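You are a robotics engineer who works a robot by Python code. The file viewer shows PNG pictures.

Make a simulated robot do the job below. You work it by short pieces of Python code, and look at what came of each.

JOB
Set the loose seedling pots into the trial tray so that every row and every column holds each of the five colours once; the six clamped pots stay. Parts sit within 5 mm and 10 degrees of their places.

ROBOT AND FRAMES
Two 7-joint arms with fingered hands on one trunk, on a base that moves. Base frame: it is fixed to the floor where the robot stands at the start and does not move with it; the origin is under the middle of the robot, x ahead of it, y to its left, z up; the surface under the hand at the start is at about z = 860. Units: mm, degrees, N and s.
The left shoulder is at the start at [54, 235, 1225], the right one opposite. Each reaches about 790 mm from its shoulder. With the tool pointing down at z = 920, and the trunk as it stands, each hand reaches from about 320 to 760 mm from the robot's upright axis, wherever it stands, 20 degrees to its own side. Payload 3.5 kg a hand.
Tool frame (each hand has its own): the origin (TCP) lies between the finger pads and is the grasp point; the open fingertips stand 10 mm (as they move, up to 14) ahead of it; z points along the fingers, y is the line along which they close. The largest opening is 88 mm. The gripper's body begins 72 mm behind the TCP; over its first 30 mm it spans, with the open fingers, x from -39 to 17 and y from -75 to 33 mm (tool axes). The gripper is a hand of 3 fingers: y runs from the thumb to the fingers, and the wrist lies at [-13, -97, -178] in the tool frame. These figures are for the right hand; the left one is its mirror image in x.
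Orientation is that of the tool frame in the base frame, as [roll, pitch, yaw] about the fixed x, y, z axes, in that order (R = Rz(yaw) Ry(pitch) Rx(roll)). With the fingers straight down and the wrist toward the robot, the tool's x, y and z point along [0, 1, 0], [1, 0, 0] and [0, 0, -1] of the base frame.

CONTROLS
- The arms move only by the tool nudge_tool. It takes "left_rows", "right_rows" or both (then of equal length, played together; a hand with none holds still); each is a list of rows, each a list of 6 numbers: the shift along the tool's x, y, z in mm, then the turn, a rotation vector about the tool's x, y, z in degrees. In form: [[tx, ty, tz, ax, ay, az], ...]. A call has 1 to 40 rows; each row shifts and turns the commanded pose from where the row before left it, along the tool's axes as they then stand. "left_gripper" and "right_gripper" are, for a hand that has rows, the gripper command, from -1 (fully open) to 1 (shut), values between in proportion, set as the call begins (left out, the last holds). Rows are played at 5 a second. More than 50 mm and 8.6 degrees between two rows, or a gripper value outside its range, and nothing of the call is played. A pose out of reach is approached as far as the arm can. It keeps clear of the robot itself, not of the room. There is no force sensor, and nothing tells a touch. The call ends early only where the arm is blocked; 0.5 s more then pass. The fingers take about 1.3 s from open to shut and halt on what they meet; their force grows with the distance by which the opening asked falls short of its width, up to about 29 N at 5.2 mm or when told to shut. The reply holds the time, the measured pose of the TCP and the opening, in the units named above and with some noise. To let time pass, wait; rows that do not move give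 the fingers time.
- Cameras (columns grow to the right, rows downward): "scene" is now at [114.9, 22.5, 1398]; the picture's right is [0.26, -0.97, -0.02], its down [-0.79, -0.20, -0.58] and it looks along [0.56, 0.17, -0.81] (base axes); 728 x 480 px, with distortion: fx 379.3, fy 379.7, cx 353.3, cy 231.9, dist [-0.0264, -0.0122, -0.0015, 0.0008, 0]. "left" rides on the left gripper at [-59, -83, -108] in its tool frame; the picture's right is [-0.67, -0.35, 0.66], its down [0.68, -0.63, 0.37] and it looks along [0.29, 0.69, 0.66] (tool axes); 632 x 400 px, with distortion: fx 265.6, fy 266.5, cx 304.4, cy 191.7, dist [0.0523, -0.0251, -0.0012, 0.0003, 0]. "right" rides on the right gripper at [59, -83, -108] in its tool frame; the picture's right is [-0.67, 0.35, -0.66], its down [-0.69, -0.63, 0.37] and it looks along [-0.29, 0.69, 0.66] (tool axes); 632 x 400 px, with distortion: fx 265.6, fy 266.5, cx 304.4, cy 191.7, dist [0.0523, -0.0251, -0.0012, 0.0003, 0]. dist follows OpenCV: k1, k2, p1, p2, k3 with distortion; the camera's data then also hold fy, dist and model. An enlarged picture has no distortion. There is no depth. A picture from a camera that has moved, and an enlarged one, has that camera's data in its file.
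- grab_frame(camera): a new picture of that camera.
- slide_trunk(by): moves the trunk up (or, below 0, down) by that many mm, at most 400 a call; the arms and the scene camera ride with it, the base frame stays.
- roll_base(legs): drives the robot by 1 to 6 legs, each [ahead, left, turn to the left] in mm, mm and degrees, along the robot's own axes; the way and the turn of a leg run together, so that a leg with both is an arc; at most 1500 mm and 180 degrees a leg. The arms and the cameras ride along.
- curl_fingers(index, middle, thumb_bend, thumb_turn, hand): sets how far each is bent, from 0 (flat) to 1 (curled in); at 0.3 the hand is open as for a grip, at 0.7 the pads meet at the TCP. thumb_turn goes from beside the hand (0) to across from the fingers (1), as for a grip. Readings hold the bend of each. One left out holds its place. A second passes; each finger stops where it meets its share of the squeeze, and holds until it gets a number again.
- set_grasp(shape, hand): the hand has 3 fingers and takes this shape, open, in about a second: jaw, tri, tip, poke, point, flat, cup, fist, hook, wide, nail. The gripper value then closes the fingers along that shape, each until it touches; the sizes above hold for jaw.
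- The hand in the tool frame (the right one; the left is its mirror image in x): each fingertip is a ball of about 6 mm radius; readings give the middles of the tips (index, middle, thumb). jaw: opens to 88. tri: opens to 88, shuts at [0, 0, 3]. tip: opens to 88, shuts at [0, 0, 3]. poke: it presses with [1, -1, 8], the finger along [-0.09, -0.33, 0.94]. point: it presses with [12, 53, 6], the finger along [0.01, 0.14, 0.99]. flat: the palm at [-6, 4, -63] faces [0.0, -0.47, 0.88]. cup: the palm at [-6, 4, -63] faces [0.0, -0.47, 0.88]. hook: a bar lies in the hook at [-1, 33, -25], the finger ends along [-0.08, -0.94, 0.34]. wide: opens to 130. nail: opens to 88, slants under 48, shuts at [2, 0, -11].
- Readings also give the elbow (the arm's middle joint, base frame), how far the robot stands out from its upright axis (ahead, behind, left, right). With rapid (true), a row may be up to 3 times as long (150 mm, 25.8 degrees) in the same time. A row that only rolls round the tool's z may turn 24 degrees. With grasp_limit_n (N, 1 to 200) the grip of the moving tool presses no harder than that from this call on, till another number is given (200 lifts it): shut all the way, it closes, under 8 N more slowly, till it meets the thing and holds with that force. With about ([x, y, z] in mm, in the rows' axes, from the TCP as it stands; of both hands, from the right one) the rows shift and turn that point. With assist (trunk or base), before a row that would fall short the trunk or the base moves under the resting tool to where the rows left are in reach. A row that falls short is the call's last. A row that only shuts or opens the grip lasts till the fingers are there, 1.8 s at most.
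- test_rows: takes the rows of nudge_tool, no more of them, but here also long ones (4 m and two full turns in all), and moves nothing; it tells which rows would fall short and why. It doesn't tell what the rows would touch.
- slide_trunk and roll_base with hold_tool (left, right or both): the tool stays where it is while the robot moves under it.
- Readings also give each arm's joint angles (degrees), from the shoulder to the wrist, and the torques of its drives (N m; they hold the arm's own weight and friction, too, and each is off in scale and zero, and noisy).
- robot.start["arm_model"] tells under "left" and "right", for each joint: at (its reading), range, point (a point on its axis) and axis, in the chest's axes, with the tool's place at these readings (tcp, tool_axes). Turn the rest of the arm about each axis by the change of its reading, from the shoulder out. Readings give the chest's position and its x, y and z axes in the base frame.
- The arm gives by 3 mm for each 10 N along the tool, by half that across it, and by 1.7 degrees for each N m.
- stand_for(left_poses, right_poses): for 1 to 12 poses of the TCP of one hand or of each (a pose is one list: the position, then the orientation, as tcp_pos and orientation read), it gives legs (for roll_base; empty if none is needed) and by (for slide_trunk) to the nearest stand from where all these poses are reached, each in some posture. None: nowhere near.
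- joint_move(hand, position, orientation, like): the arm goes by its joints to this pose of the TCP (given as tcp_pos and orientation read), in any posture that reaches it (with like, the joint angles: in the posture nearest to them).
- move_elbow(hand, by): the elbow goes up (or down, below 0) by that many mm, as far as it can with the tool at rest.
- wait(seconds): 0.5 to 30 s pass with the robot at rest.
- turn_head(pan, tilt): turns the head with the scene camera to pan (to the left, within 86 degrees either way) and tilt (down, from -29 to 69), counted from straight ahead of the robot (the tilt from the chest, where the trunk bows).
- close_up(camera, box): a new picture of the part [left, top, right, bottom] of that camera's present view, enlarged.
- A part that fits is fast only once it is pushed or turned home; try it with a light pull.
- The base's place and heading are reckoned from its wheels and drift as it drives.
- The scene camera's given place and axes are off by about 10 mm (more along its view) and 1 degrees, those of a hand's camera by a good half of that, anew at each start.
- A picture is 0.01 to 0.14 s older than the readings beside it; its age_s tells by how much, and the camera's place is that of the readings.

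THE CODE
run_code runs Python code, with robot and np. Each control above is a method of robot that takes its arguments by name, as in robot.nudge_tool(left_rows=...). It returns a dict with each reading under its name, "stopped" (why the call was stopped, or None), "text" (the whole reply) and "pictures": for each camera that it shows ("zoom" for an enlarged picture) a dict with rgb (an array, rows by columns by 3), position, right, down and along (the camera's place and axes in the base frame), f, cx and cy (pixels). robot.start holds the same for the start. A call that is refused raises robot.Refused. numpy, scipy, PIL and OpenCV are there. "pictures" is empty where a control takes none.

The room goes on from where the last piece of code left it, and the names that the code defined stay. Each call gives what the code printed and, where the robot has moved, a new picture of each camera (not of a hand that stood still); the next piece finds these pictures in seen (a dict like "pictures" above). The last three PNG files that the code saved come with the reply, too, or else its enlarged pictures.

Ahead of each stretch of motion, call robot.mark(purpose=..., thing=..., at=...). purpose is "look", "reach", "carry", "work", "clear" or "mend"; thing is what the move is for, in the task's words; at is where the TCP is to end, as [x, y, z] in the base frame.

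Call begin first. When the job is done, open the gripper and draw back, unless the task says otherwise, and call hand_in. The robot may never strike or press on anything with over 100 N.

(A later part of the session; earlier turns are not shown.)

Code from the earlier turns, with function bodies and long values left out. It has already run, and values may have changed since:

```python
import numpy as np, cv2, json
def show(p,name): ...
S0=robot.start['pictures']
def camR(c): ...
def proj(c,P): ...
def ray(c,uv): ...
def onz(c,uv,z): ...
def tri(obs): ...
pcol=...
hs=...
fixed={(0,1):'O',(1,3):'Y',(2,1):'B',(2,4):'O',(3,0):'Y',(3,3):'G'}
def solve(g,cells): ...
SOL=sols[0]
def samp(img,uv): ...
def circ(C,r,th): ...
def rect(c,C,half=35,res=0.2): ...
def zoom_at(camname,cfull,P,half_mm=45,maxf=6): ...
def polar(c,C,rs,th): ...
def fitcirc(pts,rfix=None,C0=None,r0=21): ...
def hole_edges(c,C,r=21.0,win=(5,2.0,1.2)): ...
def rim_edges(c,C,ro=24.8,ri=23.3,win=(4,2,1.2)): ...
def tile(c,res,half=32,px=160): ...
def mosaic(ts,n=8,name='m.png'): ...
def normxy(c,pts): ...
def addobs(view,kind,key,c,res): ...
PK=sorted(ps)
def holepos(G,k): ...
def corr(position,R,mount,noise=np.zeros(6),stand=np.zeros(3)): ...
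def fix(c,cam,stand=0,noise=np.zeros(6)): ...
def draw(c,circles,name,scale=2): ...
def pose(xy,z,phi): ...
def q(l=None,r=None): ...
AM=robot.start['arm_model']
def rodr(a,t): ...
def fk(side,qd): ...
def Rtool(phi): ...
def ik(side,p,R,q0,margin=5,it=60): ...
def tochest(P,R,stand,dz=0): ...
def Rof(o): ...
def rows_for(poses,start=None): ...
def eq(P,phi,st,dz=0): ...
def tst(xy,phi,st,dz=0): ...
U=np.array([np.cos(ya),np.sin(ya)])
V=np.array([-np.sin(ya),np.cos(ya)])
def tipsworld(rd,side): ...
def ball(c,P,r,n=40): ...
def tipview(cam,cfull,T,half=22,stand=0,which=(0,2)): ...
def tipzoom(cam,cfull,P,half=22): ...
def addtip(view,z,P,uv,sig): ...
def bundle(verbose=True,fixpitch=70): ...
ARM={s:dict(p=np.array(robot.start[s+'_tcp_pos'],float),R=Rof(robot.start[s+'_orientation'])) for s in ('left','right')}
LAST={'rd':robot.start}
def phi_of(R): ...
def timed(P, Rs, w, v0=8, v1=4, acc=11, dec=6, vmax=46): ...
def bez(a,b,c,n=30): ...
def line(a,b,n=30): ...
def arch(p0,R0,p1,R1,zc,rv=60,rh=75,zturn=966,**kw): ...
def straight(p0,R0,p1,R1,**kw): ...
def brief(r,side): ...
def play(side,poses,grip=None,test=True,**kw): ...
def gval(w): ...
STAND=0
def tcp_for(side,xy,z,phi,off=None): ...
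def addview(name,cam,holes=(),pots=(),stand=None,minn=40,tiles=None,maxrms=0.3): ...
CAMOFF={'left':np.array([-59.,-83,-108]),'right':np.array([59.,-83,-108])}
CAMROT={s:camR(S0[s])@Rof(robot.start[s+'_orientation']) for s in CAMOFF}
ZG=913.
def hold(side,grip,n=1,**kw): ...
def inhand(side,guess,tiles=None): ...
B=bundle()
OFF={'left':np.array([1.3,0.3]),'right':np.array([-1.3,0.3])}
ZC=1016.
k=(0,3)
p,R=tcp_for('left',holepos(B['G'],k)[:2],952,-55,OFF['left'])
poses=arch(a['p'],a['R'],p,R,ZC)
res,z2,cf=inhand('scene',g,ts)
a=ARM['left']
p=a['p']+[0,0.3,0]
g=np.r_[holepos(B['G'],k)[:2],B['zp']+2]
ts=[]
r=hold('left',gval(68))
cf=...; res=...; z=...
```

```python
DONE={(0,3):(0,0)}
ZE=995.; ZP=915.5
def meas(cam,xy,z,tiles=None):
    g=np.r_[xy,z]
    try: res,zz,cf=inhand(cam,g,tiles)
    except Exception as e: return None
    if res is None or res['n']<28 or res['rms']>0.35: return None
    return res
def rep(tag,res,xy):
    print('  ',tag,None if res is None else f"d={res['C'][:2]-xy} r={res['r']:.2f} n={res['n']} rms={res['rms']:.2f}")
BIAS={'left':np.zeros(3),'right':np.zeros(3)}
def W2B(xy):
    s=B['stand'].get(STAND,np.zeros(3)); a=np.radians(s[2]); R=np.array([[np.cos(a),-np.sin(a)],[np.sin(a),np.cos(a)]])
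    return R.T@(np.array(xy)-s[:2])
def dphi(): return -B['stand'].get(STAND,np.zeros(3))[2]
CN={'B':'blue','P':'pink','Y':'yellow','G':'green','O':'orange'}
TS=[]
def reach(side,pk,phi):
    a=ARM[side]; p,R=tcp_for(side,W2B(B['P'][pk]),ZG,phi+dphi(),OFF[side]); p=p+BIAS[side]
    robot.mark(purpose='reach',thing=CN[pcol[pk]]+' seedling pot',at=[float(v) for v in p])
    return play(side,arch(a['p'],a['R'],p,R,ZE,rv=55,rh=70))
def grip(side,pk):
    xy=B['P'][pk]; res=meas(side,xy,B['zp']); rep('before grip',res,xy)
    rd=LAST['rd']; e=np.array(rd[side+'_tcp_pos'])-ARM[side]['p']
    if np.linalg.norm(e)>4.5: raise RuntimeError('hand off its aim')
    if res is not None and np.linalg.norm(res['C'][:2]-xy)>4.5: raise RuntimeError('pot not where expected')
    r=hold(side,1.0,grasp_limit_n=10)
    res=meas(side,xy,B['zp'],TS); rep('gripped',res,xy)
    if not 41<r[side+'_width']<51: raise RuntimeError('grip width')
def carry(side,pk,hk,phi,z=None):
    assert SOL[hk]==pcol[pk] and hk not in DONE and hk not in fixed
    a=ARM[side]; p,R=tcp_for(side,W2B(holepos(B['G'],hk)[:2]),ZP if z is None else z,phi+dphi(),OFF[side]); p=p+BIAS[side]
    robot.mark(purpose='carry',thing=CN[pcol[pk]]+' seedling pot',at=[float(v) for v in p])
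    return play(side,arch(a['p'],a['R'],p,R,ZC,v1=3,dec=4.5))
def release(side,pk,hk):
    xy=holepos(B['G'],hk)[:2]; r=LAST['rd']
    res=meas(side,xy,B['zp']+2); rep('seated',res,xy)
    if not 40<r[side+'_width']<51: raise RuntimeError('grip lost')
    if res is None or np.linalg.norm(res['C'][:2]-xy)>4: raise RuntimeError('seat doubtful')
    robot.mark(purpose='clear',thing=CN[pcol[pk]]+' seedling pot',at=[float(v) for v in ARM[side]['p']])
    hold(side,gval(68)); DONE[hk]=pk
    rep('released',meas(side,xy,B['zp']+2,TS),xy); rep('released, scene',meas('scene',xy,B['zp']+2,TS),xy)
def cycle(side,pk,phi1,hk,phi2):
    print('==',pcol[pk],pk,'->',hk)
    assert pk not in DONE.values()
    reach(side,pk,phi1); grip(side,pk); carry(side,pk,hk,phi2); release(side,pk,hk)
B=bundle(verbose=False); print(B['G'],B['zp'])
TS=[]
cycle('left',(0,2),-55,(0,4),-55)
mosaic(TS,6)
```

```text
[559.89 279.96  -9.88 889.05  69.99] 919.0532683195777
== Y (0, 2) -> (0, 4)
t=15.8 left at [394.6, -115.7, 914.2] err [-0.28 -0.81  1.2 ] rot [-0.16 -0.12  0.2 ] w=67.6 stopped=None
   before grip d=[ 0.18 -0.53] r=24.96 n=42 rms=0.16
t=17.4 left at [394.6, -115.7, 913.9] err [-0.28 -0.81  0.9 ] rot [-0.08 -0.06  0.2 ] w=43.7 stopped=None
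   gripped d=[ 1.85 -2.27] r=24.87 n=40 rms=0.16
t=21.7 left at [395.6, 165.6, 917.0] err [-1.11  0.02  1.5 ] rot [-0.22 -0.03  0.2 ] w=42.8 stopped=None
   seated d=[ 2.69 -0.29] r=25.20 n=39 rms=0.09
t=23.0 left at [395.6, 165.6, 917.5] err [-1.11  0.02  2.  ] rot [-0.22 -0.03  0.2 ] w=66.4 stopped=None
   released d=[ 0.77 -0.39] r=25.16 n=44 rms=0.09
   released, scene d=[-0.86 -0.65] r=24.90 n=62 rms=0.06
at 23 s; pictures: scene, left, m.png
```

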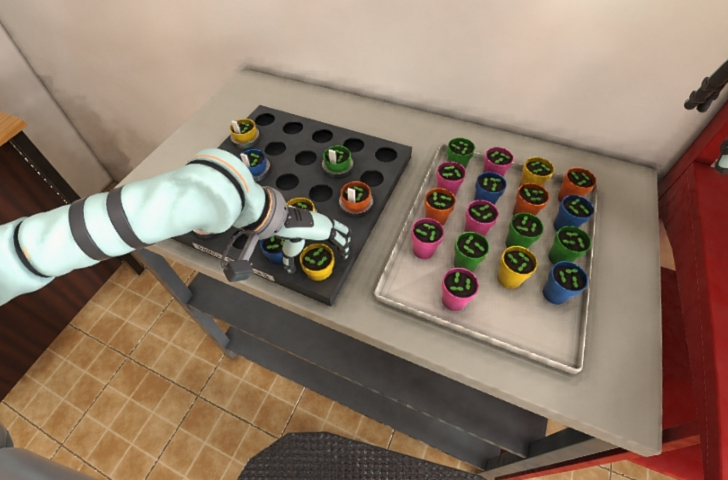

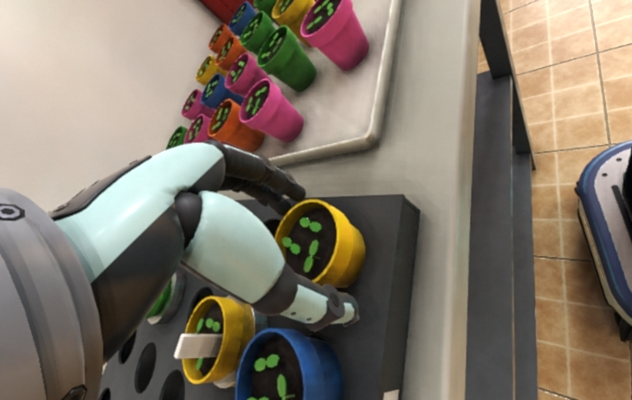

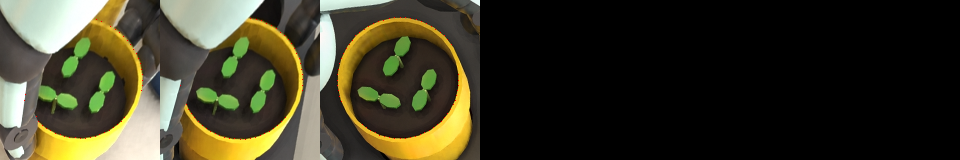

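```python
OFF['left']=np.array([1.3,1.2]); ZP=915.0
TS=[]
cycle('left',(0,1),-55,(1,4),-55)
cycle('left',(1,0),-55,(2,3),-55)
mosaic(TS,6)
```

```text
== P (0, 1) -> (1, 4)
t=26.3 left at [403.3, -45.2, 914.2] err [-1.74 -0.25  1.2 ] rot [-0.14  0.02  0.2 ] w=66.5 stopped=None
   before grip d=[-1.08 -0.48] r=24.70 n=42 rms=0.11
t=27.8 left at [403.3, -45.0, 914.1] err [-1.74 -0.05  1.1 ] rot [-0.14  0.02  0.2 ] w=43.3 stopped=None
   gripped d=[-1.04  0.06] r=24.65 n=38 rms=0.10
t=31.5 left at [465.5, 154.2, 916.0] err [ 0.35 -0.1   1.  ] rot [-0.22 -0.03  0.2 ] w=42.1 stopped=None
   seated d=[ 1.3  -0.33] r=25.00 n=39 rms=0.16
t=32.9 left at [464.7, 153.2, 916.1] err [-0.45 -1.1   1.1 ] rot [-0.22 -0.03  0.2 ] w=68.6 stopped=None
   released d=[ 3.1  -0.29] r=25.21 n=40 rms=0.11
   released, scene d=[1.43 0.12] r=24.89 n=62 rms=0.06
== P (1, 0) -> (2, 3)
t=35.9 left at [484.6, 14.0, 912.3] err [-0.36  0.51 -0.7 ] rot [-0.14  0.02  0.2 ] w=68.6 stopped=None
   before grip d=[-0.89 -0.32] r=24.92 n=44 rms=0.13
t=37.6 left at [484.7, 14.1, 912.2] err [-0.26  0.61 -0.8 ] rot [-0.14  0.02  0.2 ] w=43.9 stopped=None
   gripped d=[-1.28 -0.33] r=24.89 n=41 rms=0.15
t=40.8 left at [545.1, 212.8, 916.1] err [-1.02  1.56  1.1 ] rot [-0.22 -0.03  0.1 ] w=43.3 stopped=None
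   seated d=[ 1.08 -0.93] r=25.28 n=41 rms=0.17
t=42.2 left at [545.1, 213.0, 916.4] err [-1.02  1.76  1.4 ] rot [-0.36 -0.01  0.2 ] w=68.1 stopped=None
   released d=[-0.16 -0.73] r=25.12 n=43 rms=0.10
   released, scene d=[-1.69  0.34] r=24.91 n=62 rms=0.06
at 42 s; pictures: scene, left, m.png
```

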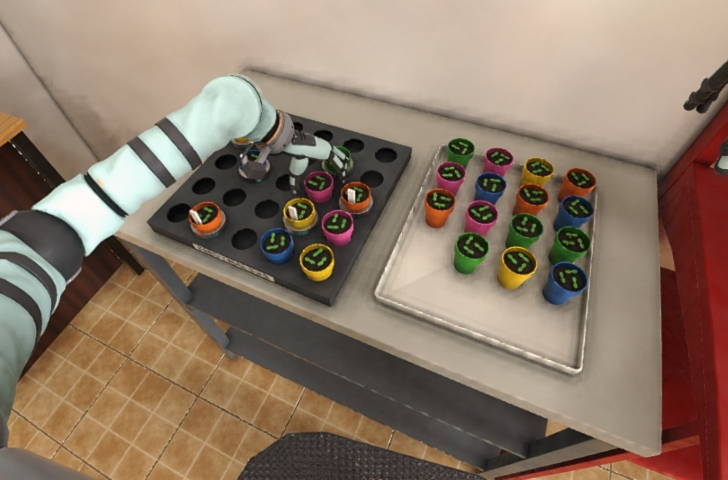

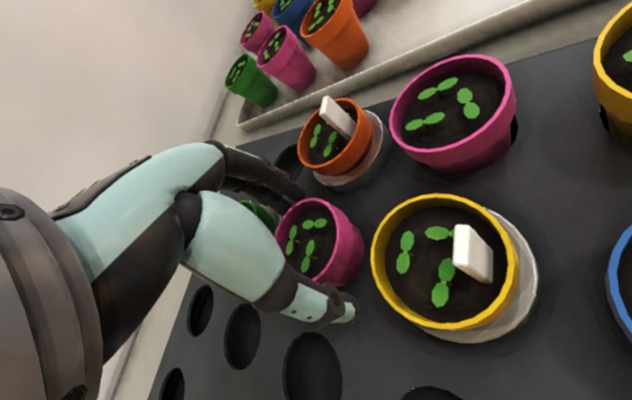

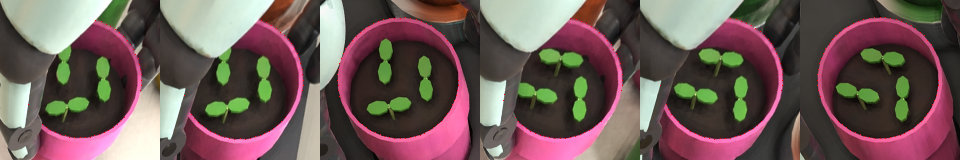

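```python
TS=[]
cycle('left',(1,2),-55,(2,2),-55)
cycle('left',(1,1),-55,(0,2),-55)
mosaic(TS,6)
print(LAST['rd']['left_joint angles'])
```

```text
== Y (1, 2) -> (2, 2)
t=45.6 left at [464.8, -126.9, 915.0] err [ 1.29 -2.09  2.  ] rot [-0.22 -0.03  0.2 ] w=68.4 stopped=None
   before grip d=[-0.86 -0.29] r=24.78 n=44 rms=0.16
t=47.1 left at [464.8, -126.7, 915.0] err [ 1.29 -1.89  2.  ] rot [-0.22 -0.03  0.2 ] w=43.6 stopped=None
   gripped d=[-0.73  0.07] r=24.81 n=39 rms=0.12
t=51.4 left at [556.7, 280.6, 917.9] err [-1.44  0.4   2.9 ] rot [-0.36 -0.01  0.2 ] w=41.5 stopped=None
   seated d=[0.46 1.5 ] r=25.00 n=38 rms=0.12
t=53.4 left at [557.7, 279.4, 915.1] err [-0.44 -0.8   0.1 ] rot [-0.36 -0.01  0.2 ] w=68.1 stopped=None
   released d=[0.59 0.82] r=25.26 n=41 rms=0.10
   released, scene d=[-1.31  1.72] r=24.90 n=61 rms=0.05
== G (1, 1) -> (0, 2)
t=57.5 left at [473.6, -56.4, 914.9] err [-0.61 -0.8   1.9 ] rot [-0.36 -0.01  0.2 ] w=68.1 stopped=None
   before grip d=[-0.31 -0.25] r=24.82 n=44 rms=0.08
t=59.0 left at [473.7, -56.3, 914.8] err [-0.51 -0.7   1.8 ] rot [-0.22 -0.03  0.2 ] w=43.7 stopped=None
   gripped d=[-0.53 -0.46] r=24.83 n=41 rms=0.11
t=63.1 left at [418.1, 303.5, 916.7] err [-2.13 -0.72  1.7 ] rot [-0.38 -0.15  0.2 ] w=42.5 stopped=None
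   seated d=[-0.92 -1.41] r=25.03 n=40 rms=0.08
t=65.0 left at [417.6, 303.7, 915.0] err [-2.63 -0.52  0.  ] rot [-0.36 -0.01  0.2 ] w=68.3 stopped=None
   released d=[-2.24 -0.5 ] r=25.02 n=42 rms=0.10
   released, scene d=[-1.8  -0.42] r=24.89 n=62 rms=0.05
[14.4, 64.6, -14.3, 110.6, 103.0, -72.8, -9.2]
at 65 s; pictures: scene, left, m.png
```

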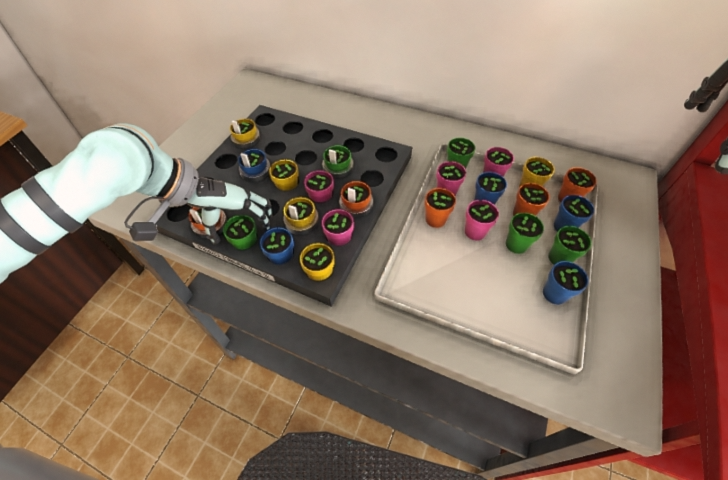

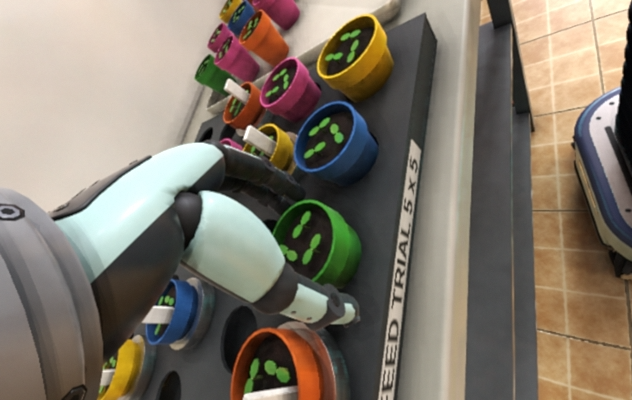

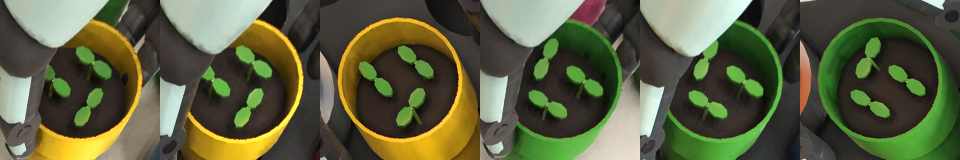

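```python
BIAS['left']=np.array([0.9,0.1,0])
def cycle(side,pk,phi1,hk,phi2):
    print('==',pcol[pk],pk,'->',hk)
    assert pk not in DONE.values()
    reach(side,pk,phi1); grip(side,pk)
    zg=LAST['rd'][side+'_tcp_pos'][2]; z=0.6*zg+0.4*(ZG+1)+1.5
    carry(side,pk,hk,phi2,z=z); release(side,pk,hk)
TS=[]
cycle('left',(2,0),-55,(1,0),35)
mosaic(TS,6)
print(LAST['rd']['left_joint angles'])
```

```text
== O (2, 0) -> (1, 0)
t=69.0 left at [554.2, 3.7, 913.9] err [-0.73  0.75  0.9 ] rot [-0.28  0.05  0.2 ] w=68.3 stopped=None
   before grip d=[-1.49 -0.74] r=24.72 n=44 rms=0.09
t=70.7 left at [554.3, 3.7, 913.8] err [-0.63  0.75  0.8 ] rot [-0.28  0.05  0.2 ] w=42.8 stopped=None
   gripped d=[-1.55 -0.47] r=24.69 n=40 rms=0.08
t=75.7 left at [513.9, 428.8, 917.3] err [-1.73  0.57  1.92] rot [-0.36 -0.01 -0.2 ] w=42.4 stopped=None
   seated d=[1.34 0.51] r=24.76 n=39 rms=0.09
t=77.0 left at [513.9, 428.7, 917.5] err [-1.73  0.47  2.12] rot [-0.36 -0.01 -0.2 ] w=68.6 stopped=None
   released d=[0.91 0.19] r=24.92 n=45 rms=0.16
   released, scene d=[-1.28 -1.26] r=24.91 n=44 rms=0.12
[31.2, 67.6, -31.4, 99.2, 62.3, -87.1, 95.1]
at 77 s; pictures: scene, left, m.png
```

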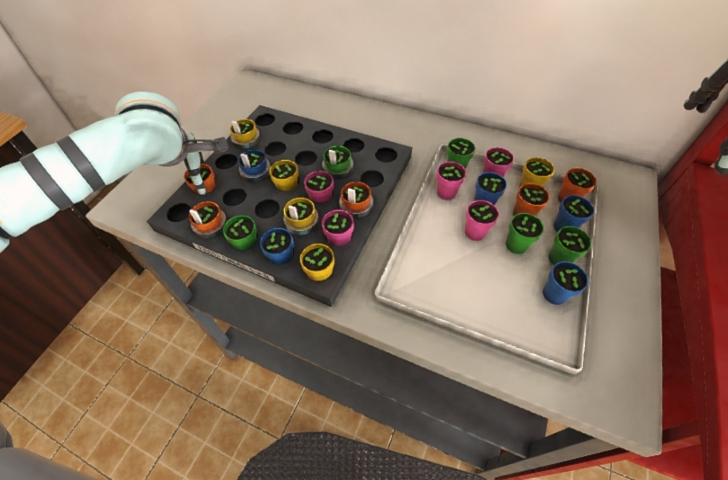

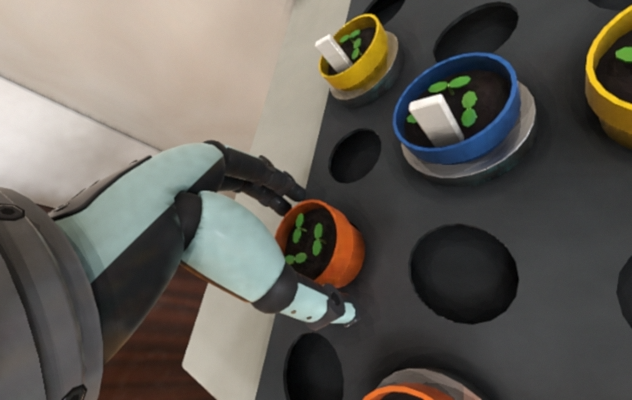

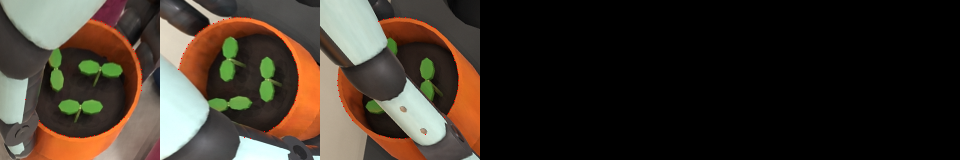

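```python
addview('left4','left',holes=[(1,1),(2,0),(0,0),(3,1),(1,2)],minn=30)
B=bundle()
TS=[]
cycle('left',(2,1),-55,(0,0),35)
mosaic(TS,6)
print(LAST['rd']['text'])
```

```text
hole (1, 1) [1.73 0.95] 21.91 70 0.2 True
hole (2, 0) [1.94 0.94] 21.96 70 0.12 True
hole (0, 0) [1.58 1.16] 22.0 45 0.16 True
hole (3, 1) [2.03 0.64] 21.96 50 0.13 True
G [560.26 280.21  -9.97 889.    70.  ] +- [0.38 0.32 0.07 1.39 0.02]
rh,ro,ri,zp,tipdz [ 21.88  24.9   23.37 919.     1.27] 1.402542802902349
scene [ 1.36 -4.31  6.17  0.77 -0.16  0.4 ] [0.66 0.9  1.23 0.07 0.08 0.09]
left [ 0.13 -0.71 -7.11  0.02 -0.18  0.17] [0.93 0.6  1.01 0.07 0.06 0.07]
right [ 6.14 -0.14 -3.58 -0.27 -0.23 -0.2 ] [1.1  0.83 1.23 0.12 0.12 0.11]
scene0 noise [ 0.03 -0.05  0.01  0.01 -0.    0.01]
left0 noise [-0.56 -0.99 -0.02  0.03  0.    0.03]
right0 noise [ 0.13 -0.   -0.02 -0.02 -0.02 -0.02]
left1 noise [-0.01 -0.2   0.3   0.04 -0.04  0.04]
scene1 noise [-0.02  0.02  0.01  0.01  0.    0.01]
left2 noise [ 0.35  0.37 -0.18  0.03  0.    0.03]
left3 noise [-0.15  0.42  0.16 -0.04 -0.02 -0.07]
left4 noise [ 0.37  0.38 -0.3  -0.05  0.03 -0.03]
rms 0.11247706422018351 worst [('left0', 'hole', (1, 4), 0.34), ('left0', 'hole', (0, 4), 0.27), ('scene0', 'hole', (1, 0), 0.21)]
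tips [ 0.23  0.14  0.28 -0.37 -0.6  -1.71  0.43  0.52 -0.35 -0.3  -0.13 -1.61  0.37  0.04  0.48 -0.33 -0.16 -1.5 ]
P00 [417.41  24.45] [0.45 0.29] P43 [ 661.74 -226.31]
== P (2, 1) -> (0, 0)
t=82.0 left at [545.1, -66.0, 911.8] err [ 1.   -0.03 -1.2 ] rot [0.08 0.06 0.3 ] w=68.7 stopped=None
   before grip d=[1.4 0.6] r=25.11 n=42 rms=0.07
t=83.5 left at [545.2, -66.0, 911.8] err [ 1.1  -0.03 -1.2 ] rot [0.08 0.06 0.3 ] w=43.5 stopped=None
   gripped d=[0.74 2.01] r=25.10 n=41 rms=0.13
t=88.0 left at [447.2, 442.8, 915.0] err [-0.09  2.12  0.82] rot [-0.39 -0.15 -0.  ] w=41.2 stopped=None
   seated d=[-0.83 -0.68] r=24.81 n=39 rms=0.10
t=89.8 left at [446.1, 440.8, 913.6] err [-1.19  0.12 -0.58] rot [-0.16 -0.11 -0.1 ] w=69.9 stopped=None
   released d=[-0.97 -0.17] r=24.87 n=41 rms=0.11
   released, scene d=[-0.84 -1.59] r=24.89 n=41 rms=0.10
clock: 89.8
left_tcp_pos: [446.1, 440.8, 913.6]
left_orientation: [180.0, 0.2, 124.9]
left_width: 69.9
left_shape: jaw
left_bend: [0.39, 0.39, 0.39, 0.99]
left_fingertips: [[-4.7, 39.4, 5.0], [8.6, 39.9, 4.2], [0.1, -41.3, 3.7]]
left_joint angles: [17.9, 78.3, -27.9, 112.9, 61.0, -82.5, 101.8]
left_joint torques: [6.52, 9.56, 5.08, 0.98, -0.31, 0.05, -0.12]
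left_elbow: [110.9, 527.1, 1146.8]
right_tcp_pos: [506.6, -244.5, 1145.8]
right_orientation: [-179.9, -0.1, 90.0]
right_width: 87.7
right_shape: jaw
right_bend: [0.3, 0.3, 0.3, 0.97]
right_fingertips: [[4.3, 49.4, 2.2], [-8.8, 49.7, 2.9], [0.2, -49.7, 1.4]]
right_joint angles: [135.9, 76.3, -127.2, 114.2, 99.8, -55.4, 79.3]
right_joint torques: [8.56, -0.99, 4.5, -1.72, -0.03, 0.12, -0.01]
right_elbow: [195.4, -432.0, 1410.6]
left joints allow a turn about the tool's z of: [300.0, -50.0]
trunk travel left (down, up): [-287.0, 168.0]
robot x, y, heading: [2.7, -2.4, -0.4]
stands out: [569.0, 230.0, 598.0, 509.0]
chest position: [-4.4, 0.5, 1211.8]
chest axes: [[0.997, 0.0, -0.0774], [0.0, 1.0, -0.0006], [0.0774, 0.0006, 0.997]]
head pan, tilt: [15.1, 50.1]
at 90 s; pictures: scene, left, m.png
```

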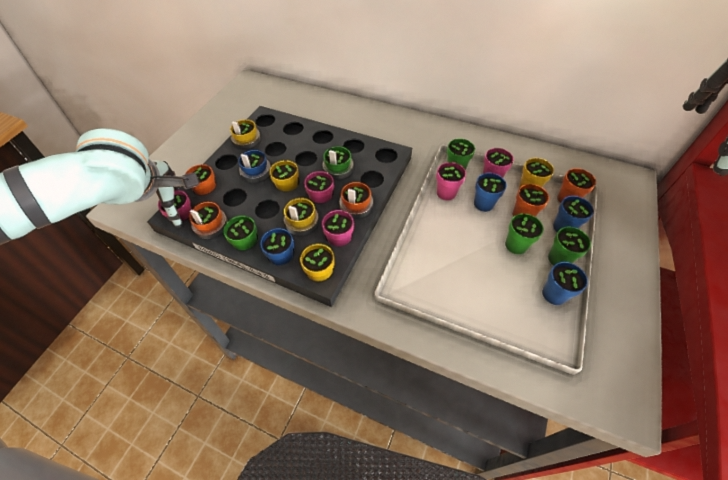

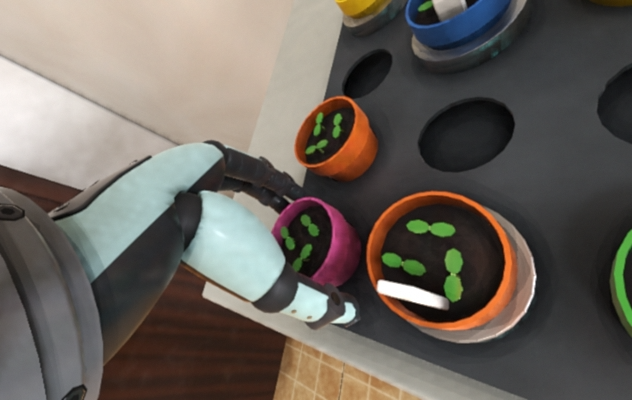

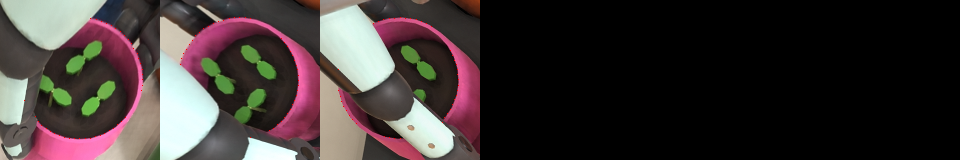

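```python
a=ARM['left']; pk_=np.array([430.,350.,1120.])
P=np.vstack([line(a['p'],np.r_[a['p'][:2],965]),bez(np.r_[a['p'][:2],965],np.r_[a['p'][:2],1070],pk_,60)[1:]])
s=np.r_[0,np.cumsum(np.linalg.norm(np.diff(P,axis=0),axis=1))]; w=np.clip((s-55)/(s[-1]-55),0,1)
robot.mark(purpose='clear',thing='pink seedling pot',at=[float(v) for v in pk_])
r=play('left',timed(P,(a['R'],Rtool(15)),w))
print(r['stands out'],r['left_elbow'])
for hk in DONE: rep(str(hk),meas('scene',holepos(B['G'],hk)[:2],B['zp']+2),holepos(B['G'],hk)[:2])
# shelf and base outline from the earlier left picture (hand at the green pot)
Rt=Rtool(-55); c=dict(S0['left']); c['position']=np.array([417.6,303.7,915])+Rt@CAMOFF['left']; c['right'],c['down'],c['along']=CAMROT['left']@Rt.T; c=fix(c,'left')
for z in (0,100,200,300):
    sh=onz(c,[(535,150),(538,300),(514,150),(516,300)],z); ba=onz(c,[(573,150),(580,195),(608,270)],z)
    print(z,'shelf u',sh[:,:2]@U,'base',ba[:,:2].ravel())
robot.mark(purpose='look',thing='floor left of the robot',at=[float(v) for v in pk_])
r=robot.turn_head(pan=62,tilt=52); print(r['head pan, tilt'])
```

```text
t=92.2 left at [427.7, 350.1, 1120.9] err [-2.3  0.1  0.9] rot [ 0.15 -0.17 -0.  ] w=69.9 stopped=None
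[569.0, 230.0, 598.0, 510.0] [122.0, 529.9, 1253.1]
   (0, 3) d=[0.27 0.68] r=24.93 n=62 rms=0.06
   (0, 4) d=[-0.9  -0.61] r=24.90 n=62 rms=0.06
   (1, 4) d=[1.38 0.19] r=24.91 n=61 rms=0.05
   (2, 3) d=[-1.76  0.34] r=24.91 n=62 rms=0.06
   (2, 2) d=[-1.33  1.72] r=24.89 n=61 rms=0.06
   (0, 2) d=[-1.85 -0.47] r=24.90 n=62 rms=0.06
   (1, 0) d=[-1.28 -1.19] r=24.89 n=62 rms=0.06
   (0, 0) d=[-0.9  -1.57] r=24.89 n=62 rms=0.06
0 shelf u [325.48 326.13 378.81 373.69] base [ 210.08 -187.63  226.96  -43.3   221.28  164.5 ]
100 shelf u [318.48 319.07 366.62 362.  ] base [ 220.48 -136.29  235.72   -6.    230.58  181.58]
200 shelf u [311.49 312.01 354.44 350.31] base [230.87 -84.95 244.47  31.3  239.89 198.66]
300 shelf u [304.49 304.95 342.25 338.63] base [241.27 -33.61 253.22  68.59 249.2  215.75]
[61.9, 52.0]
at 94 s; pictures: scene, left, 1175_zoom.png, 1177_zoom.png, 1179_zoom.png
```

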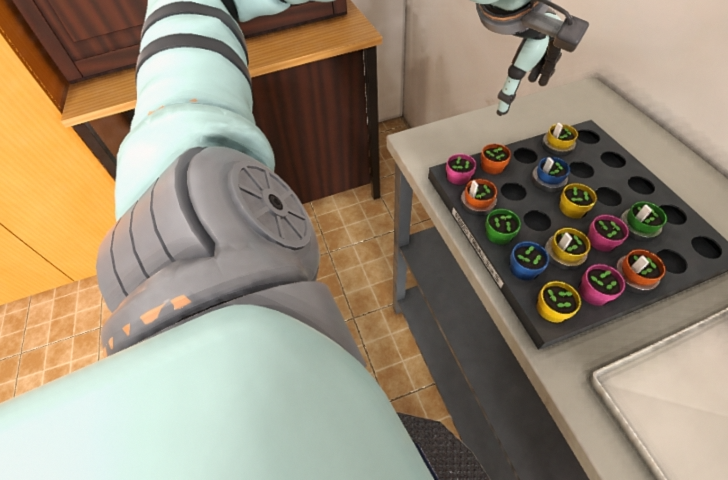

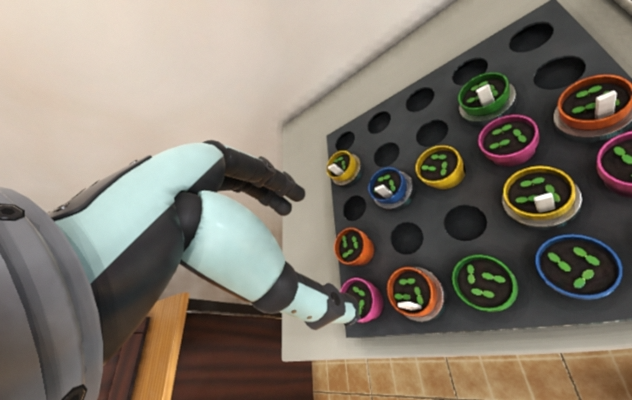

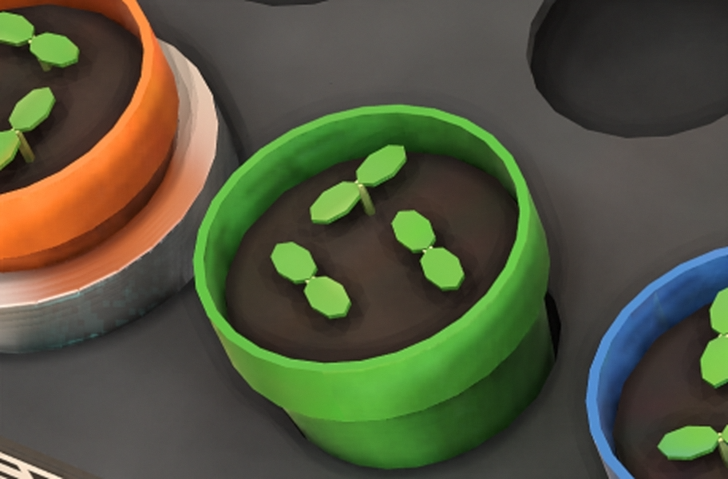

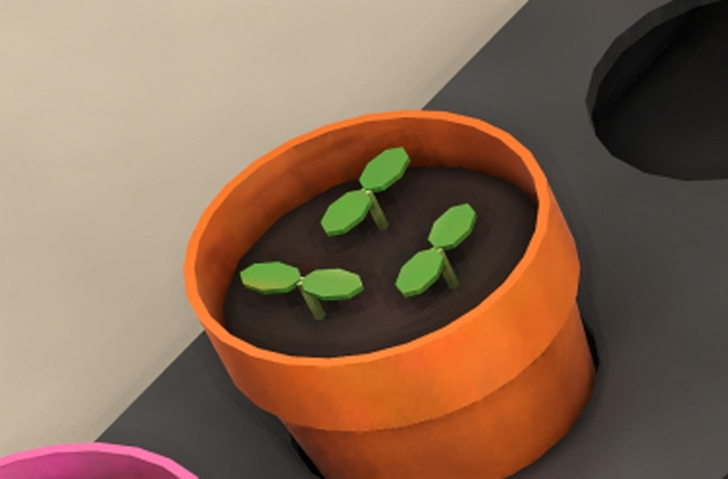

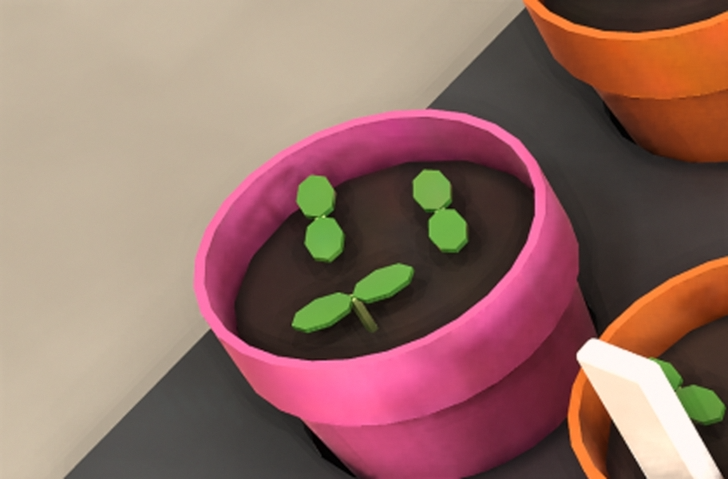

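```python
c=fix(seen['scene'],'scene')
def uv(P): P=np.atleast_2d(P); return np.c_[P[:,:2]@U,P[:,:2]@V]
print('desk leg foot',uv(onz(c,[(377,197)],0)))
for z in (700,750,800,860,900): print(z,uv(onz(c,[(62,122),(382,42),(70,82),(347,14)],z)).ravel())
print('yellow cupboard foot',uv(onz(c,[(0,305),(95,275)],0)).ravel())
print('table leg foot',uv(onz(c,[(395,310),(402,313)],0)).ravel(),'base corner',onz(c,[(400,412),(440,418),(490,478)],200))
q0=AM['right']['at']
rem=[('p43-',B['P'][(4,3)],-55),('p42-',B['P'][(4,2)],-55),('p40-',B['P'][(4,0)],-55),('p33-',B['P'][(3,3)],-55),('p31+',B['P'][(3,1)],35),('p13+',B['P'][(1,3)],35),('p23+',B['P'][(2,3)],35)]+[(f'h{k[0]}{k[1]}'+('+' if ph>0 else '-'),holepos(B['G'],k)[:2],ph) for k,ph in [((4,0),35),((4,1),35),((4,2),-55),((4,4),-55),((3,4),-55),((2,0),35),((1,1),35),((1,2),35)]]
for u,v,h in [(45,400,1),(45,360,3),(50,370,1),(40,340,5)]:
    st=np.array([*(u*U+v*V),B['G'][2]+h]); print((u,v,h),st)
    for n,xy,phi in rem:
        s=''
        for z in (913,1016):
            p,R=tochest(np.r_[xy,z],Rtool(phi),st)
            qq,e=ik('right',p,R,[60,50,-50,90,80,-80,60])
            s+=f' {np.round(qq).astype(int)} e={e:.0f}'
        print('  ',n,s)
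```

```text
desk leg foot [[ 466.31 1271.99]]
700 [-588.52 1392.21  544.83 1379.74 -598.5  1659.16  499.82 1657.76]
750 [-542.06 1298.97  509.99 1287.4  -551.32 1546.77  468.21 1545.47]
800 [-495.6  1205.73  475.16 1195.05 -504.15 1434.39  436.6  1433.19]
860 [-439.85 1093.85  433.35 1084.24 -447.54 1299.52  398.67 1298.44]
900 [-402.68 1019.26  405.48 1010.36 -409.8  1209.61  373.38 1208.61]
yellow cupboard foot [-1334.09  1312.11  -894.07  1317.05]
table leg foot [322.24 686.21 343.1  664.73] base corner [[225.59 262.83 200.  ]
 [316.24 192.99 200.  ]
 [343.24   7.23 200.  ]]
(45, 400, 1) [113.28 386.25  -8.97]
   p43-  [ 60  52 -47  41  63 -67  72] e=0 [ 66  59 -46  50  71 -82  75] e=0
   p42-  [ 59  51 -49  55  61 -78  88] e=0 [ 66  58 -48  62  72 -91  90] e=0
   p40-  [ 62  42 -53  65  62 -95 110] e=0 [  71   48  -53   72   75 -108  114] e=0
   p33-  [ 46  67 -46  72  65 -75  88] e=0 [ 54  74 -44  77  77 -87  89] e=0
   p31+  [ 45  60 -36  67 114 -68 -25] e=0 [ 52  67 -34  73 119 -79 -14] e=0
   p13+  [ 15  82 -23  76 138 -65 -48] e=0 [ 16  94 -19  81 147 -72 -41] e=0
   p23+  [ 34  70 -28  57 132 -77 -45] e=0 [ 39  79 -26  63 137 -86 -33] e=0
   h40+  [ 76   5 -56  43  74 -58  21] e=0 [ 83  10 -53  52  81 -72  30] e=0
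   h41+  [ 69  18 -56  59  75 -62  23] e=0 [ 77  22 -52  67  83 -75  31] e=0
   h42-  [  74    9  -60   53   66 -115  138] e=0 [  84   15  -61   61   85 -130  146] e=0
   h44-  [  64   32  -57   76   67 -115  134] e=0 [  75   38  -59   82   86 -127  141] e=0
   h34-  [  59   38  -59   96   77 -130  151] e=0 [  75   46  -64  102  100 -137  160] e=0
   h20+  [ 65  17 -64  90  61 -77  61] e=0 [ 76  21 -59  96  76 -88  67] e=0
   h11+  [ 56  30 -65 115  59 -86  71] e=0 [ 70  34 -60 121  78 -96  80] e=0
   h12+  [ 50  42 -61 123  61 -82  64] e=0 [ 64  47 -55 129  80 -91  73] e=0
(45, 360, 3) [106.38 346.85  -6.97]
   p43-  [ 56  55 -47  54  62 -74  84] e=0 [ 63  63 -47  61  73 -88  86] e=0
   p42-  [ 57  53 -50  63  62 -84  97] e=0 [ 65  60 -49  70  74 -97  99] e=0
   p40-  [  62   41  -54   68   63 -100  117] e=0 [  71   47  -54   75   78 -113  121] e=0
   p33-  [ 45  69 -46  80  65 -80  98] e=0 [ 53  76 -45  85  78 -91  98] e=0
   p31+  [ 43  62 -37  75 109 -64 -18] e=0 [ 50  69 -34  81 116 -75  -7] e=0
   p13+  [  9  87 -23  86 136 -55 -46] e=0 [  6 102 -17  91 150 -59 -43] e=0
   p23+  [ 27  75 -27  70 130 -68 -40] e=0 [ 32  84 -25  75 136 -77 -29] e=0
   h40+  [ 79  -1 -56  33  74 -56  19] e=0 [ 86   6 -53  45  79 -70  30] e=0
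   h41+  [ 71  14 -56  56  73 -62  26] e=0 [ 79  19 -53  63  81 -75  34] e=0
   h42-  [  76    4  -60   45   65 -114  138] e=0 [  86   11  -61   55   84 -129  147] e=0
   h44-  [  65   29  -58   74   69 -119  138] e=0 [  77   35  -60   80   89 -131  146] e=0
   h34-  [  60   35  -60   95   80 -135  158] e=0 [  78   43  -67  100  104 -139  167] e=0
   h20+  [ 67  13 -65  85  60 -77  63] e=0 [ 78  16 -60  90  74 -88  69] e=0
   h11+  [ 59  25 -67 111  58 -88  76] e=0 [ 72  29 -61 117  77 -98  84] e=0
   h12+  [ 53  37 -63 121  59 -85  70] e=0 [ 67  41 -58 127  79 -95  79] e=0
(50, 370, 1) [113.03 355.84  -8.97]
   p43-  [ 58  53 -48  51  62 -73  81] e=0 [ 65  60 -47  58  72 -87  83] e=0
   p42-  [ 58  51 -50  61  61 -83  95] e=0 [ 66  58 -49  68  73 -96  97] e=0
   p40-  [ 63  40 -54  67  62 -99 115] e=0 [  72   46  -54   74   77 -112  119] e=0
   p33-  [ 46  67 -46  78  65 -79  95] e=0 [ 54  74 -45  83  78 -91  96] e=0
   p31+  [ 44  60 -37  73 110 -66 -19] e=0 [ 51  67 -35  79 116 -77  -8] e=0
   p13+  [ 13  85 -24  84 135 -59 -45] e=0 [ 13  97 -18  89 146 -65 -39] e=0
   p23+  [ 31  72 -28  67 129 -71 -40] e=0 [ 36  81 -26  73 135 -80 -29] e=0
   h40+  [ 79  -1 -56  34  74 -56  19] e=0 [ 86   5 -53  46  80 -71  29] e=0
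   h41+  [ 71  13 -56  56  73 -62  25] e=0 [ 79  18 -53  63  82 -75  33] e=0
   h42-  [  76    4  -61   47   65 -114  138] e=0 [  86   10  -61   56   84 -129  146] e=0
   h44-  [  65   28  -58   74   68 -118  137] e=0 [  77   34  -60   80   88 -130  145] e=0
   h34-  [  60   34  -60   95   79 -134  156] e=0 [  78   42  -66  100  103 -140  166] e=0
   h20+  [ 67  12 -66  86  60 -77  62] e=0 [ 78  16 -60  91  75 -88  68] e=0
   h11+  [ 59  25 -67 112  58 -88  74] e=0 [ 72  28 -61 118  77 -97  83] e=0
   h12+  [ 52  37 -63 121  60 -85  69] e=0 [ 67  41 -58 127  79 -94  78] e=0
(40, 340, 5) [ 98.01 328.01  -4.97]
   p43-  [ 54  57 -48  58  63 -77  88] e=0 [ 62  65 -47  65  74 -90  90] e=0
   p42-  [ 56  54 -50  66  63 -86 101] e=0 [ 64  61 -49  72  75 -99 103] e=0
   p40-  [  62   41  -54   69   64 -102  119] e=0 [  71   48  -54   75   79 -115  124] e=0
   p33-  [ 43  70 -46  83  66 -82 102] e=0 [ 52  78 -45  88  79 -93 102] e=0
   p31+  [ 42  64 -38  78 107 -62 -14] e=0 [ 48  71 -34  84 114 -73  -4] e=0
   p13+  [  5  90 -22  90 136 -49 -45] e=0 [  1 109 -19  95 157 -51 -49] e=0
   p23+  [ 24  77 -27  74 129 -64 -38] e=0 [ 28  87 -24  80 136 -72 -28] e=0
   h40+  [ 81  -4 -54  23  75 -53  15] e=0 [ 87   4 -52  40  79 -69  28] e=0
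   h41+  [ 72  13 -56  53  72 -61  26] e=0 [ 79  18 -53  61  81 -74  34] e=0
   h42-  [  78    3  -60   40   65 -112  137] e=0 [  87   10  -60   51   83 -128  146] e=0
   h44-  [  65   28  -58   73   70 -120  140] e=0 [  77   35  -60   79   90 -132  149] e=0
   h34-  [  61   34  -60   93   82 -137  160] e=0 [  85   45  -76   99  105 -131  167] e=0
   h20+  [ 68  12 -65  81  60 -76  64] e=0 [ 78  15 -60  87  74 -88  69] e=0
   h11+  [ 60  24 -67 109  58 -88  77] e=0 [ 73  27 -62 115  76 -98  85] e=0
   h12+  [ 54  36 -63 119  59 -86  73] e=0 [ 68  40 -58 125  78 -96  82] e=0
at 94 s; pictures: none, as the robot has not moved
```

```python
ya=np.radians(B['G'][2]); U=np.array([np.cos(ya),np.sin(ya)]); V=np.array([-np.sin(ya),np.cos(ya)])
tgt=38*U+388*V; hd=B['G'][2]+1.5
x,y,h0=LAST['rd']['robot x, y, heading']
th=np.radians(hd-h0); a0=np.radians(h0)
d=np.array([[np.cos(a0),np.sin(a0)],[-np.sin(a0),np.cos(a0)]])@(tgt-[x,y])
Vm=np.array([[np.sin(th)/th,-(1-np.cos(th))/th],[(1-np.cos(th))/th,np.sin(th)/th]])
leg=np.linalg.solve(Vm,d); print(tgt,hd,leg,np.degrees(th))
robot.mark(purpose='reach',thing='remaining loose seedling pots',at=[float(B['P'][(1,3)][0]),float(B['P'][(1,3)][1]),913.])
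robot.turn_head(pan=-18,tilt=48)
r=robot.roll_base(legs=[[float(leg[0]),float(leg[1]),float(np.degrees(th))]]); LAST['rd']=r
print(r['text'])
```

```text
[104.62 375.56] -8.472321935877057 [ 72.44 385.03] -8.072321935877056
clock: 98.6
left_tcp_pos: [567.8, 675.5, 1120.2]
left_orientation: [180.0, 0.2, 97.0]
left_width: 69.9
left_shape: jaw
left_bend: [0.38, 0.39, 0.39, 0.99]
left_fingertips: [[-4.7, 39.4, 5.0], [8.6, 39.9, 4.2], [0.1, -41.3, 3.7]]
left_joint angles: [40.3, 93.8, -19.2, 127.5, 100.6, -97.1, 93.4]
left_joint torques: [6.98, 8.41, 4.94, -1.26, -0.23, 0.13, -0.14]
left_elbow: [288.4, 896.6, 1252.0]
right_tcp_pos: [563.8, 78.6, 1146.1]
right_orientation: [-179.9, 0.0, 82.0]
right_width: 87.7
right_shape: jaw
right_bend: [0.3, 0.3, 0.3, 0.97]
right_fingertips: [[4.3, 49.4, 2.2], [-8.8, 49.7, 2.9], [0.2, -49.7, 1.4]]
right_joint angles: [135.9, 76.3, -127.2, 114.1, 99.8, -55.4, 79.3]
right_joint torques: [8.78, -0.53, 4.82, -1.51, -0.07, 0.09, -0.04]
right_elbow: [230.8, -64.4, 1413.3]
trunk travel left (down, up): [-288.0, 167.0]
robot x, y, heading: [96.2, 387.2, -7.9]
stands out: [570.0, 230.0, 599.0, 508.0]
chest position: [90.7, 390.4, 1211.6]
chest axes: [[0.9873, -0.1387, -0.0775], [0.139, 0.9903, -0.0018], [0.077, -0.009, 0.997]]
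head pan, tilt: [-17.8, 48.0]
at 99 s; pictures: scene, right, left
```

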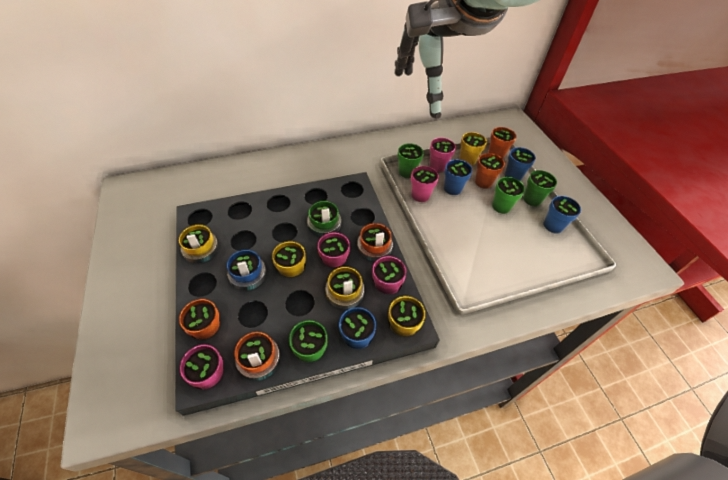

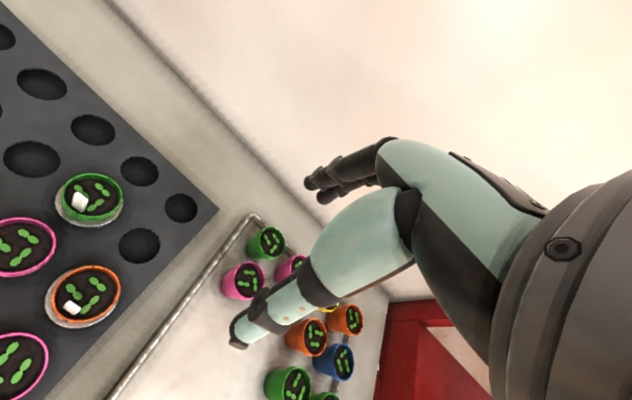

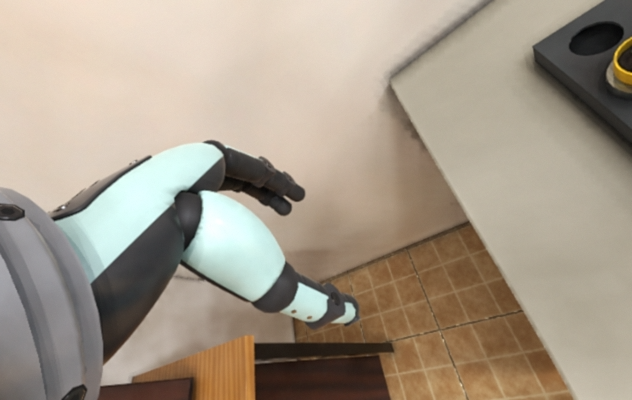

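```python
STAND=1
c=fix(seen['scene'],'scene',1)
for k,px in {(1,1):(253,314),(1,2):(299,303),(4,0):(200,217),(4,4):(352,189),(2,0):(202,284)}.items(): print(k,onz(c,[px],B['G'][3])[0]-holepos(B['G'],k))
c=fix(seen['right'],'right',1)
for k,px in {(4,4):(180,207),(3,4):(139,245),(3,2):(32,159)}.items(): print(k,onz(c,[px],B['G'][3])[0]-holepos(B['G'],k))
```

```text
(1, 1) [-4.67 -6.11 -0.  ]
(1, 2) [-4.45 -4.68  0.  ]
(4, 0) [-2.04 -8.34  0.  ]
(4, 4) [-4.7  -7.24  0.  ]
(2, 0) [-3.02 -6.25  0.  ]
(4, 4) [-3.66 -4.61  0.  ]
(3, 4) [-3.85 -5.14  0.  ]
(3, 2) [-2.91 -6.4   0.  ]
at 99 s; pictures: none, as the robot has not moved
```

```python
B['stand'][1]=np.array([3.7,5.7,0.0])
remH=[k for k in hs if k not in DONE]; remP=[k for k in PK if k not in DONE.values()]
ts=[]
addview('scene2','scene',holes=remH,pots=remP,tiles=ts)
addview('right1','right',holes=[(4,4),(3,4),(3,2),(4,3),(4,2),(4,1)],pots=[(4,0),(3,0),(3,3),(4,3)],tiles=ts)
B=bundle(); mosaic(ts,10)
rd=LAST['rd']; ARM['right']=dict(p=np.array(rd['right_tcp_pos']),R=Rof(rd['right_orientation']))
ARM['left']=dict(p=np.array(rd['left_tcp_pos']),R=Rof(rd['left_orientation']))
def tst(xy,phi):
    xy=W2B(xy); R=Rtool(phi+dphi())
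    a=robot.test_rows(right_rows=rows_for([(np.r_[xy,z],R) for z in (1005,913,1005)],(ARM['right']['p'],ARM['right']['R'])))
    return a['text'].startswith('every')
for k in remH: print('h',k,[tst(holepos(B['G'],k)[:2],ph) for ph in (-55,35)])
for k in remP: print('p',k,[tst(B['P'][k],ph) for ph in (-55,35)])
```

```text
hole (1, 1) [-0.38 -0.31] 21.96 72 0.15 True
hole (1, 2) [-0.79 -0.16] 21.95 72 0.16 True
hole (2, 0) [-0.04 -0.88] 21.97 72 0.16 True
hole (3, 1) [-0.5  -1.18] 21.92 62 0.14 True
hole (3, 2) [-1.   -1.08] 21.94 64 0.17 True
hole (3, 4) [-1.88 -0.94] 21.93 60 0.17 True
hole (4, 0) [-0.15 -1.77] 21.93 58 0.18 True
hole (4, 1) [-0.61 -1.66] 21.93 72 0.1 True
hole (4, 2) [-1.05 -1.58] 21.92 72 0.17 True
hole (4, 3) [-1.5 -1.5] 21.92 55 0.14 True
hole (4, 4) [-1.96 -1.41] 21.92 68 0.15 True
pot (1, 3) [-3.97 -0.03] 24.9 62 0.05 True
pot (2, 2) [-3.58 -0.56] 24.91 62 0.05 True
pot (2, 3) [-4.08 -0.46] 24.88 62 0.06 True
pot (3, 0) [-2.79 -1.11] 24.9 62 0.06 True
pot (3, 1) [-3.22 -1.05] 24.9 62 0.05 True
pot (3, 2) [-3.67 -0.94] 24.9 62 0.06 True
pot (3, 3) [-4.09 -0.87] 24.88 62 0.06 True
pot (4, 0) [-2.87 -1.53] 24.88 62 0.06 True
pot (4, 1) [-3.34 -1.49] 24.89 62 0.06 True
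pot (4, 2) [-3.77 -1.36] 24.88 62 0.06 True
pot (4, 3) [-4.29 -1.28] 24.88 62 0.06 True
hole (4, 4) [ 0.24 -1.37] 21.91 64 0.19 True
hole (3, 4) [ 0.35 -0.82] 21.89 70 0.24 True
hole (3, 2) [ 1.4  -0.91] 21.94 72 0.14 True
hole (4, 3) [ 0.9 -1.4] 21.94 72 0.15 True
hole (4, 2) [ 1.37 -1.5 ] 21.95 72 0.14 True
hole (4, 1) [ 1.88 -1.55] 21.96 72 0.13 True
pot (4, 0) [-0.68 -1.74] 24.9 60 0.06 True
pot (3, 0) [-0.73 -1.21] 24.92 52 0.06 True
pot (3, 3) [-2.3  -1.35] 24.93 60 0.07 True
pot (4, 3) [-2.25 -1.99] 24.92 62 0.06 True
G [560.24 280.22 -10.   889.06  70.  ] +- [0.37 0.32 0.07 1.39 0.02]
rh,ro,ri,zp,tipdz [ 21.89  24.9   23.37 919.09   1.28] 1.3911677958196957
scene [ 1.06 -4.45  6.15  0.77 -0.16  0.42] [0.62 0.88 1.21 0.06 0.07 0.08]
left [ 0.1  -0.65 -7.21  0.04 -0.17  0.18] [0.93 0.6  1.   0.07 0.06 0.06]
right [ 6.07  0.28 -3.9  -0.28 -0.28 -0.21] [1.   0.76 1.15 0.1  0.09 0.09]
stand 1 [5.6  2.58 0.35] [0.68 0.81 0.08]
scene0 noise [ 0.13  0.08 -0.07  0.01  0.    0.01]
left0 noise [-0.6  -0.97 -0.    0.02  0.    0.04]
right0 noise [ 0.19 -0.27  0.15 -0.02  0.03  0.02]
left1 noise [ 0.03 -0.19  0.25  0.04 -0.04  0.04]
scene1 noise [ 0.08  0.13 -0.07  0.01  0.01  0.01]
left2 noise [ 0.39  0.37 -0.21  0.03  0.01  0.03]
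left3 noise [-0.16  0.46  0.14 -0.04 -0.02 -0.07]
left4 noise [ 0.34  0.32 -0.22 -0.05  0.03 -0.03]
scene2 noise [-0.2  -0.23  0.16  0.01 -0.01 -0.01]
right1 noise [-0.07  0.28 -0.17 -0.   -0.05 -0.04]
rms 0.11326241134751774 worst [('left0', 'hole', (1, 4), 0.35), ('left0', 'hole', (0, 4), 0.28), ('right1', 'hole', (3, 4), 0.24)]
tips [ 0.26  0.12  0.32 -0.39 -0.55 -1.8   0.46  0.36 -0.33 -0.48 -0.05 -1.85  0.4   0.09  0.51 -0.28 -0.08 -1.45]
P00 [417.28  24.52] [0.44 0.29] P43 [ 661.44 -226.31]
h (1, 1) [False, True]
h (1, 2) [False, True]
h (2, 0) [True, True]
h (3, 1) [True, True]
h (3, 2) [True, True]
h (3, 4) [True, True]
h (4, 0) [False, True]
h (4, 1) [True, True]
h (4, 2) [True, True]
h (4, 3) [True, True]
h (4, 4) [True, True]
p (1, 3) [True, True]
p (2, 2) [True, True]
p (2, 3) [True, True]
p (3, 0) [True, True]
p (3, 1) [True, True]
p (3, 2) [True, True]
p (3, 3) [True, False]
p (4, 0) [True, True]
p (4, 1) [True, True]
p (4, 2) [True, False]
p (4, 3) [True, False]
at 99 s; pictures: scene, m.png
```

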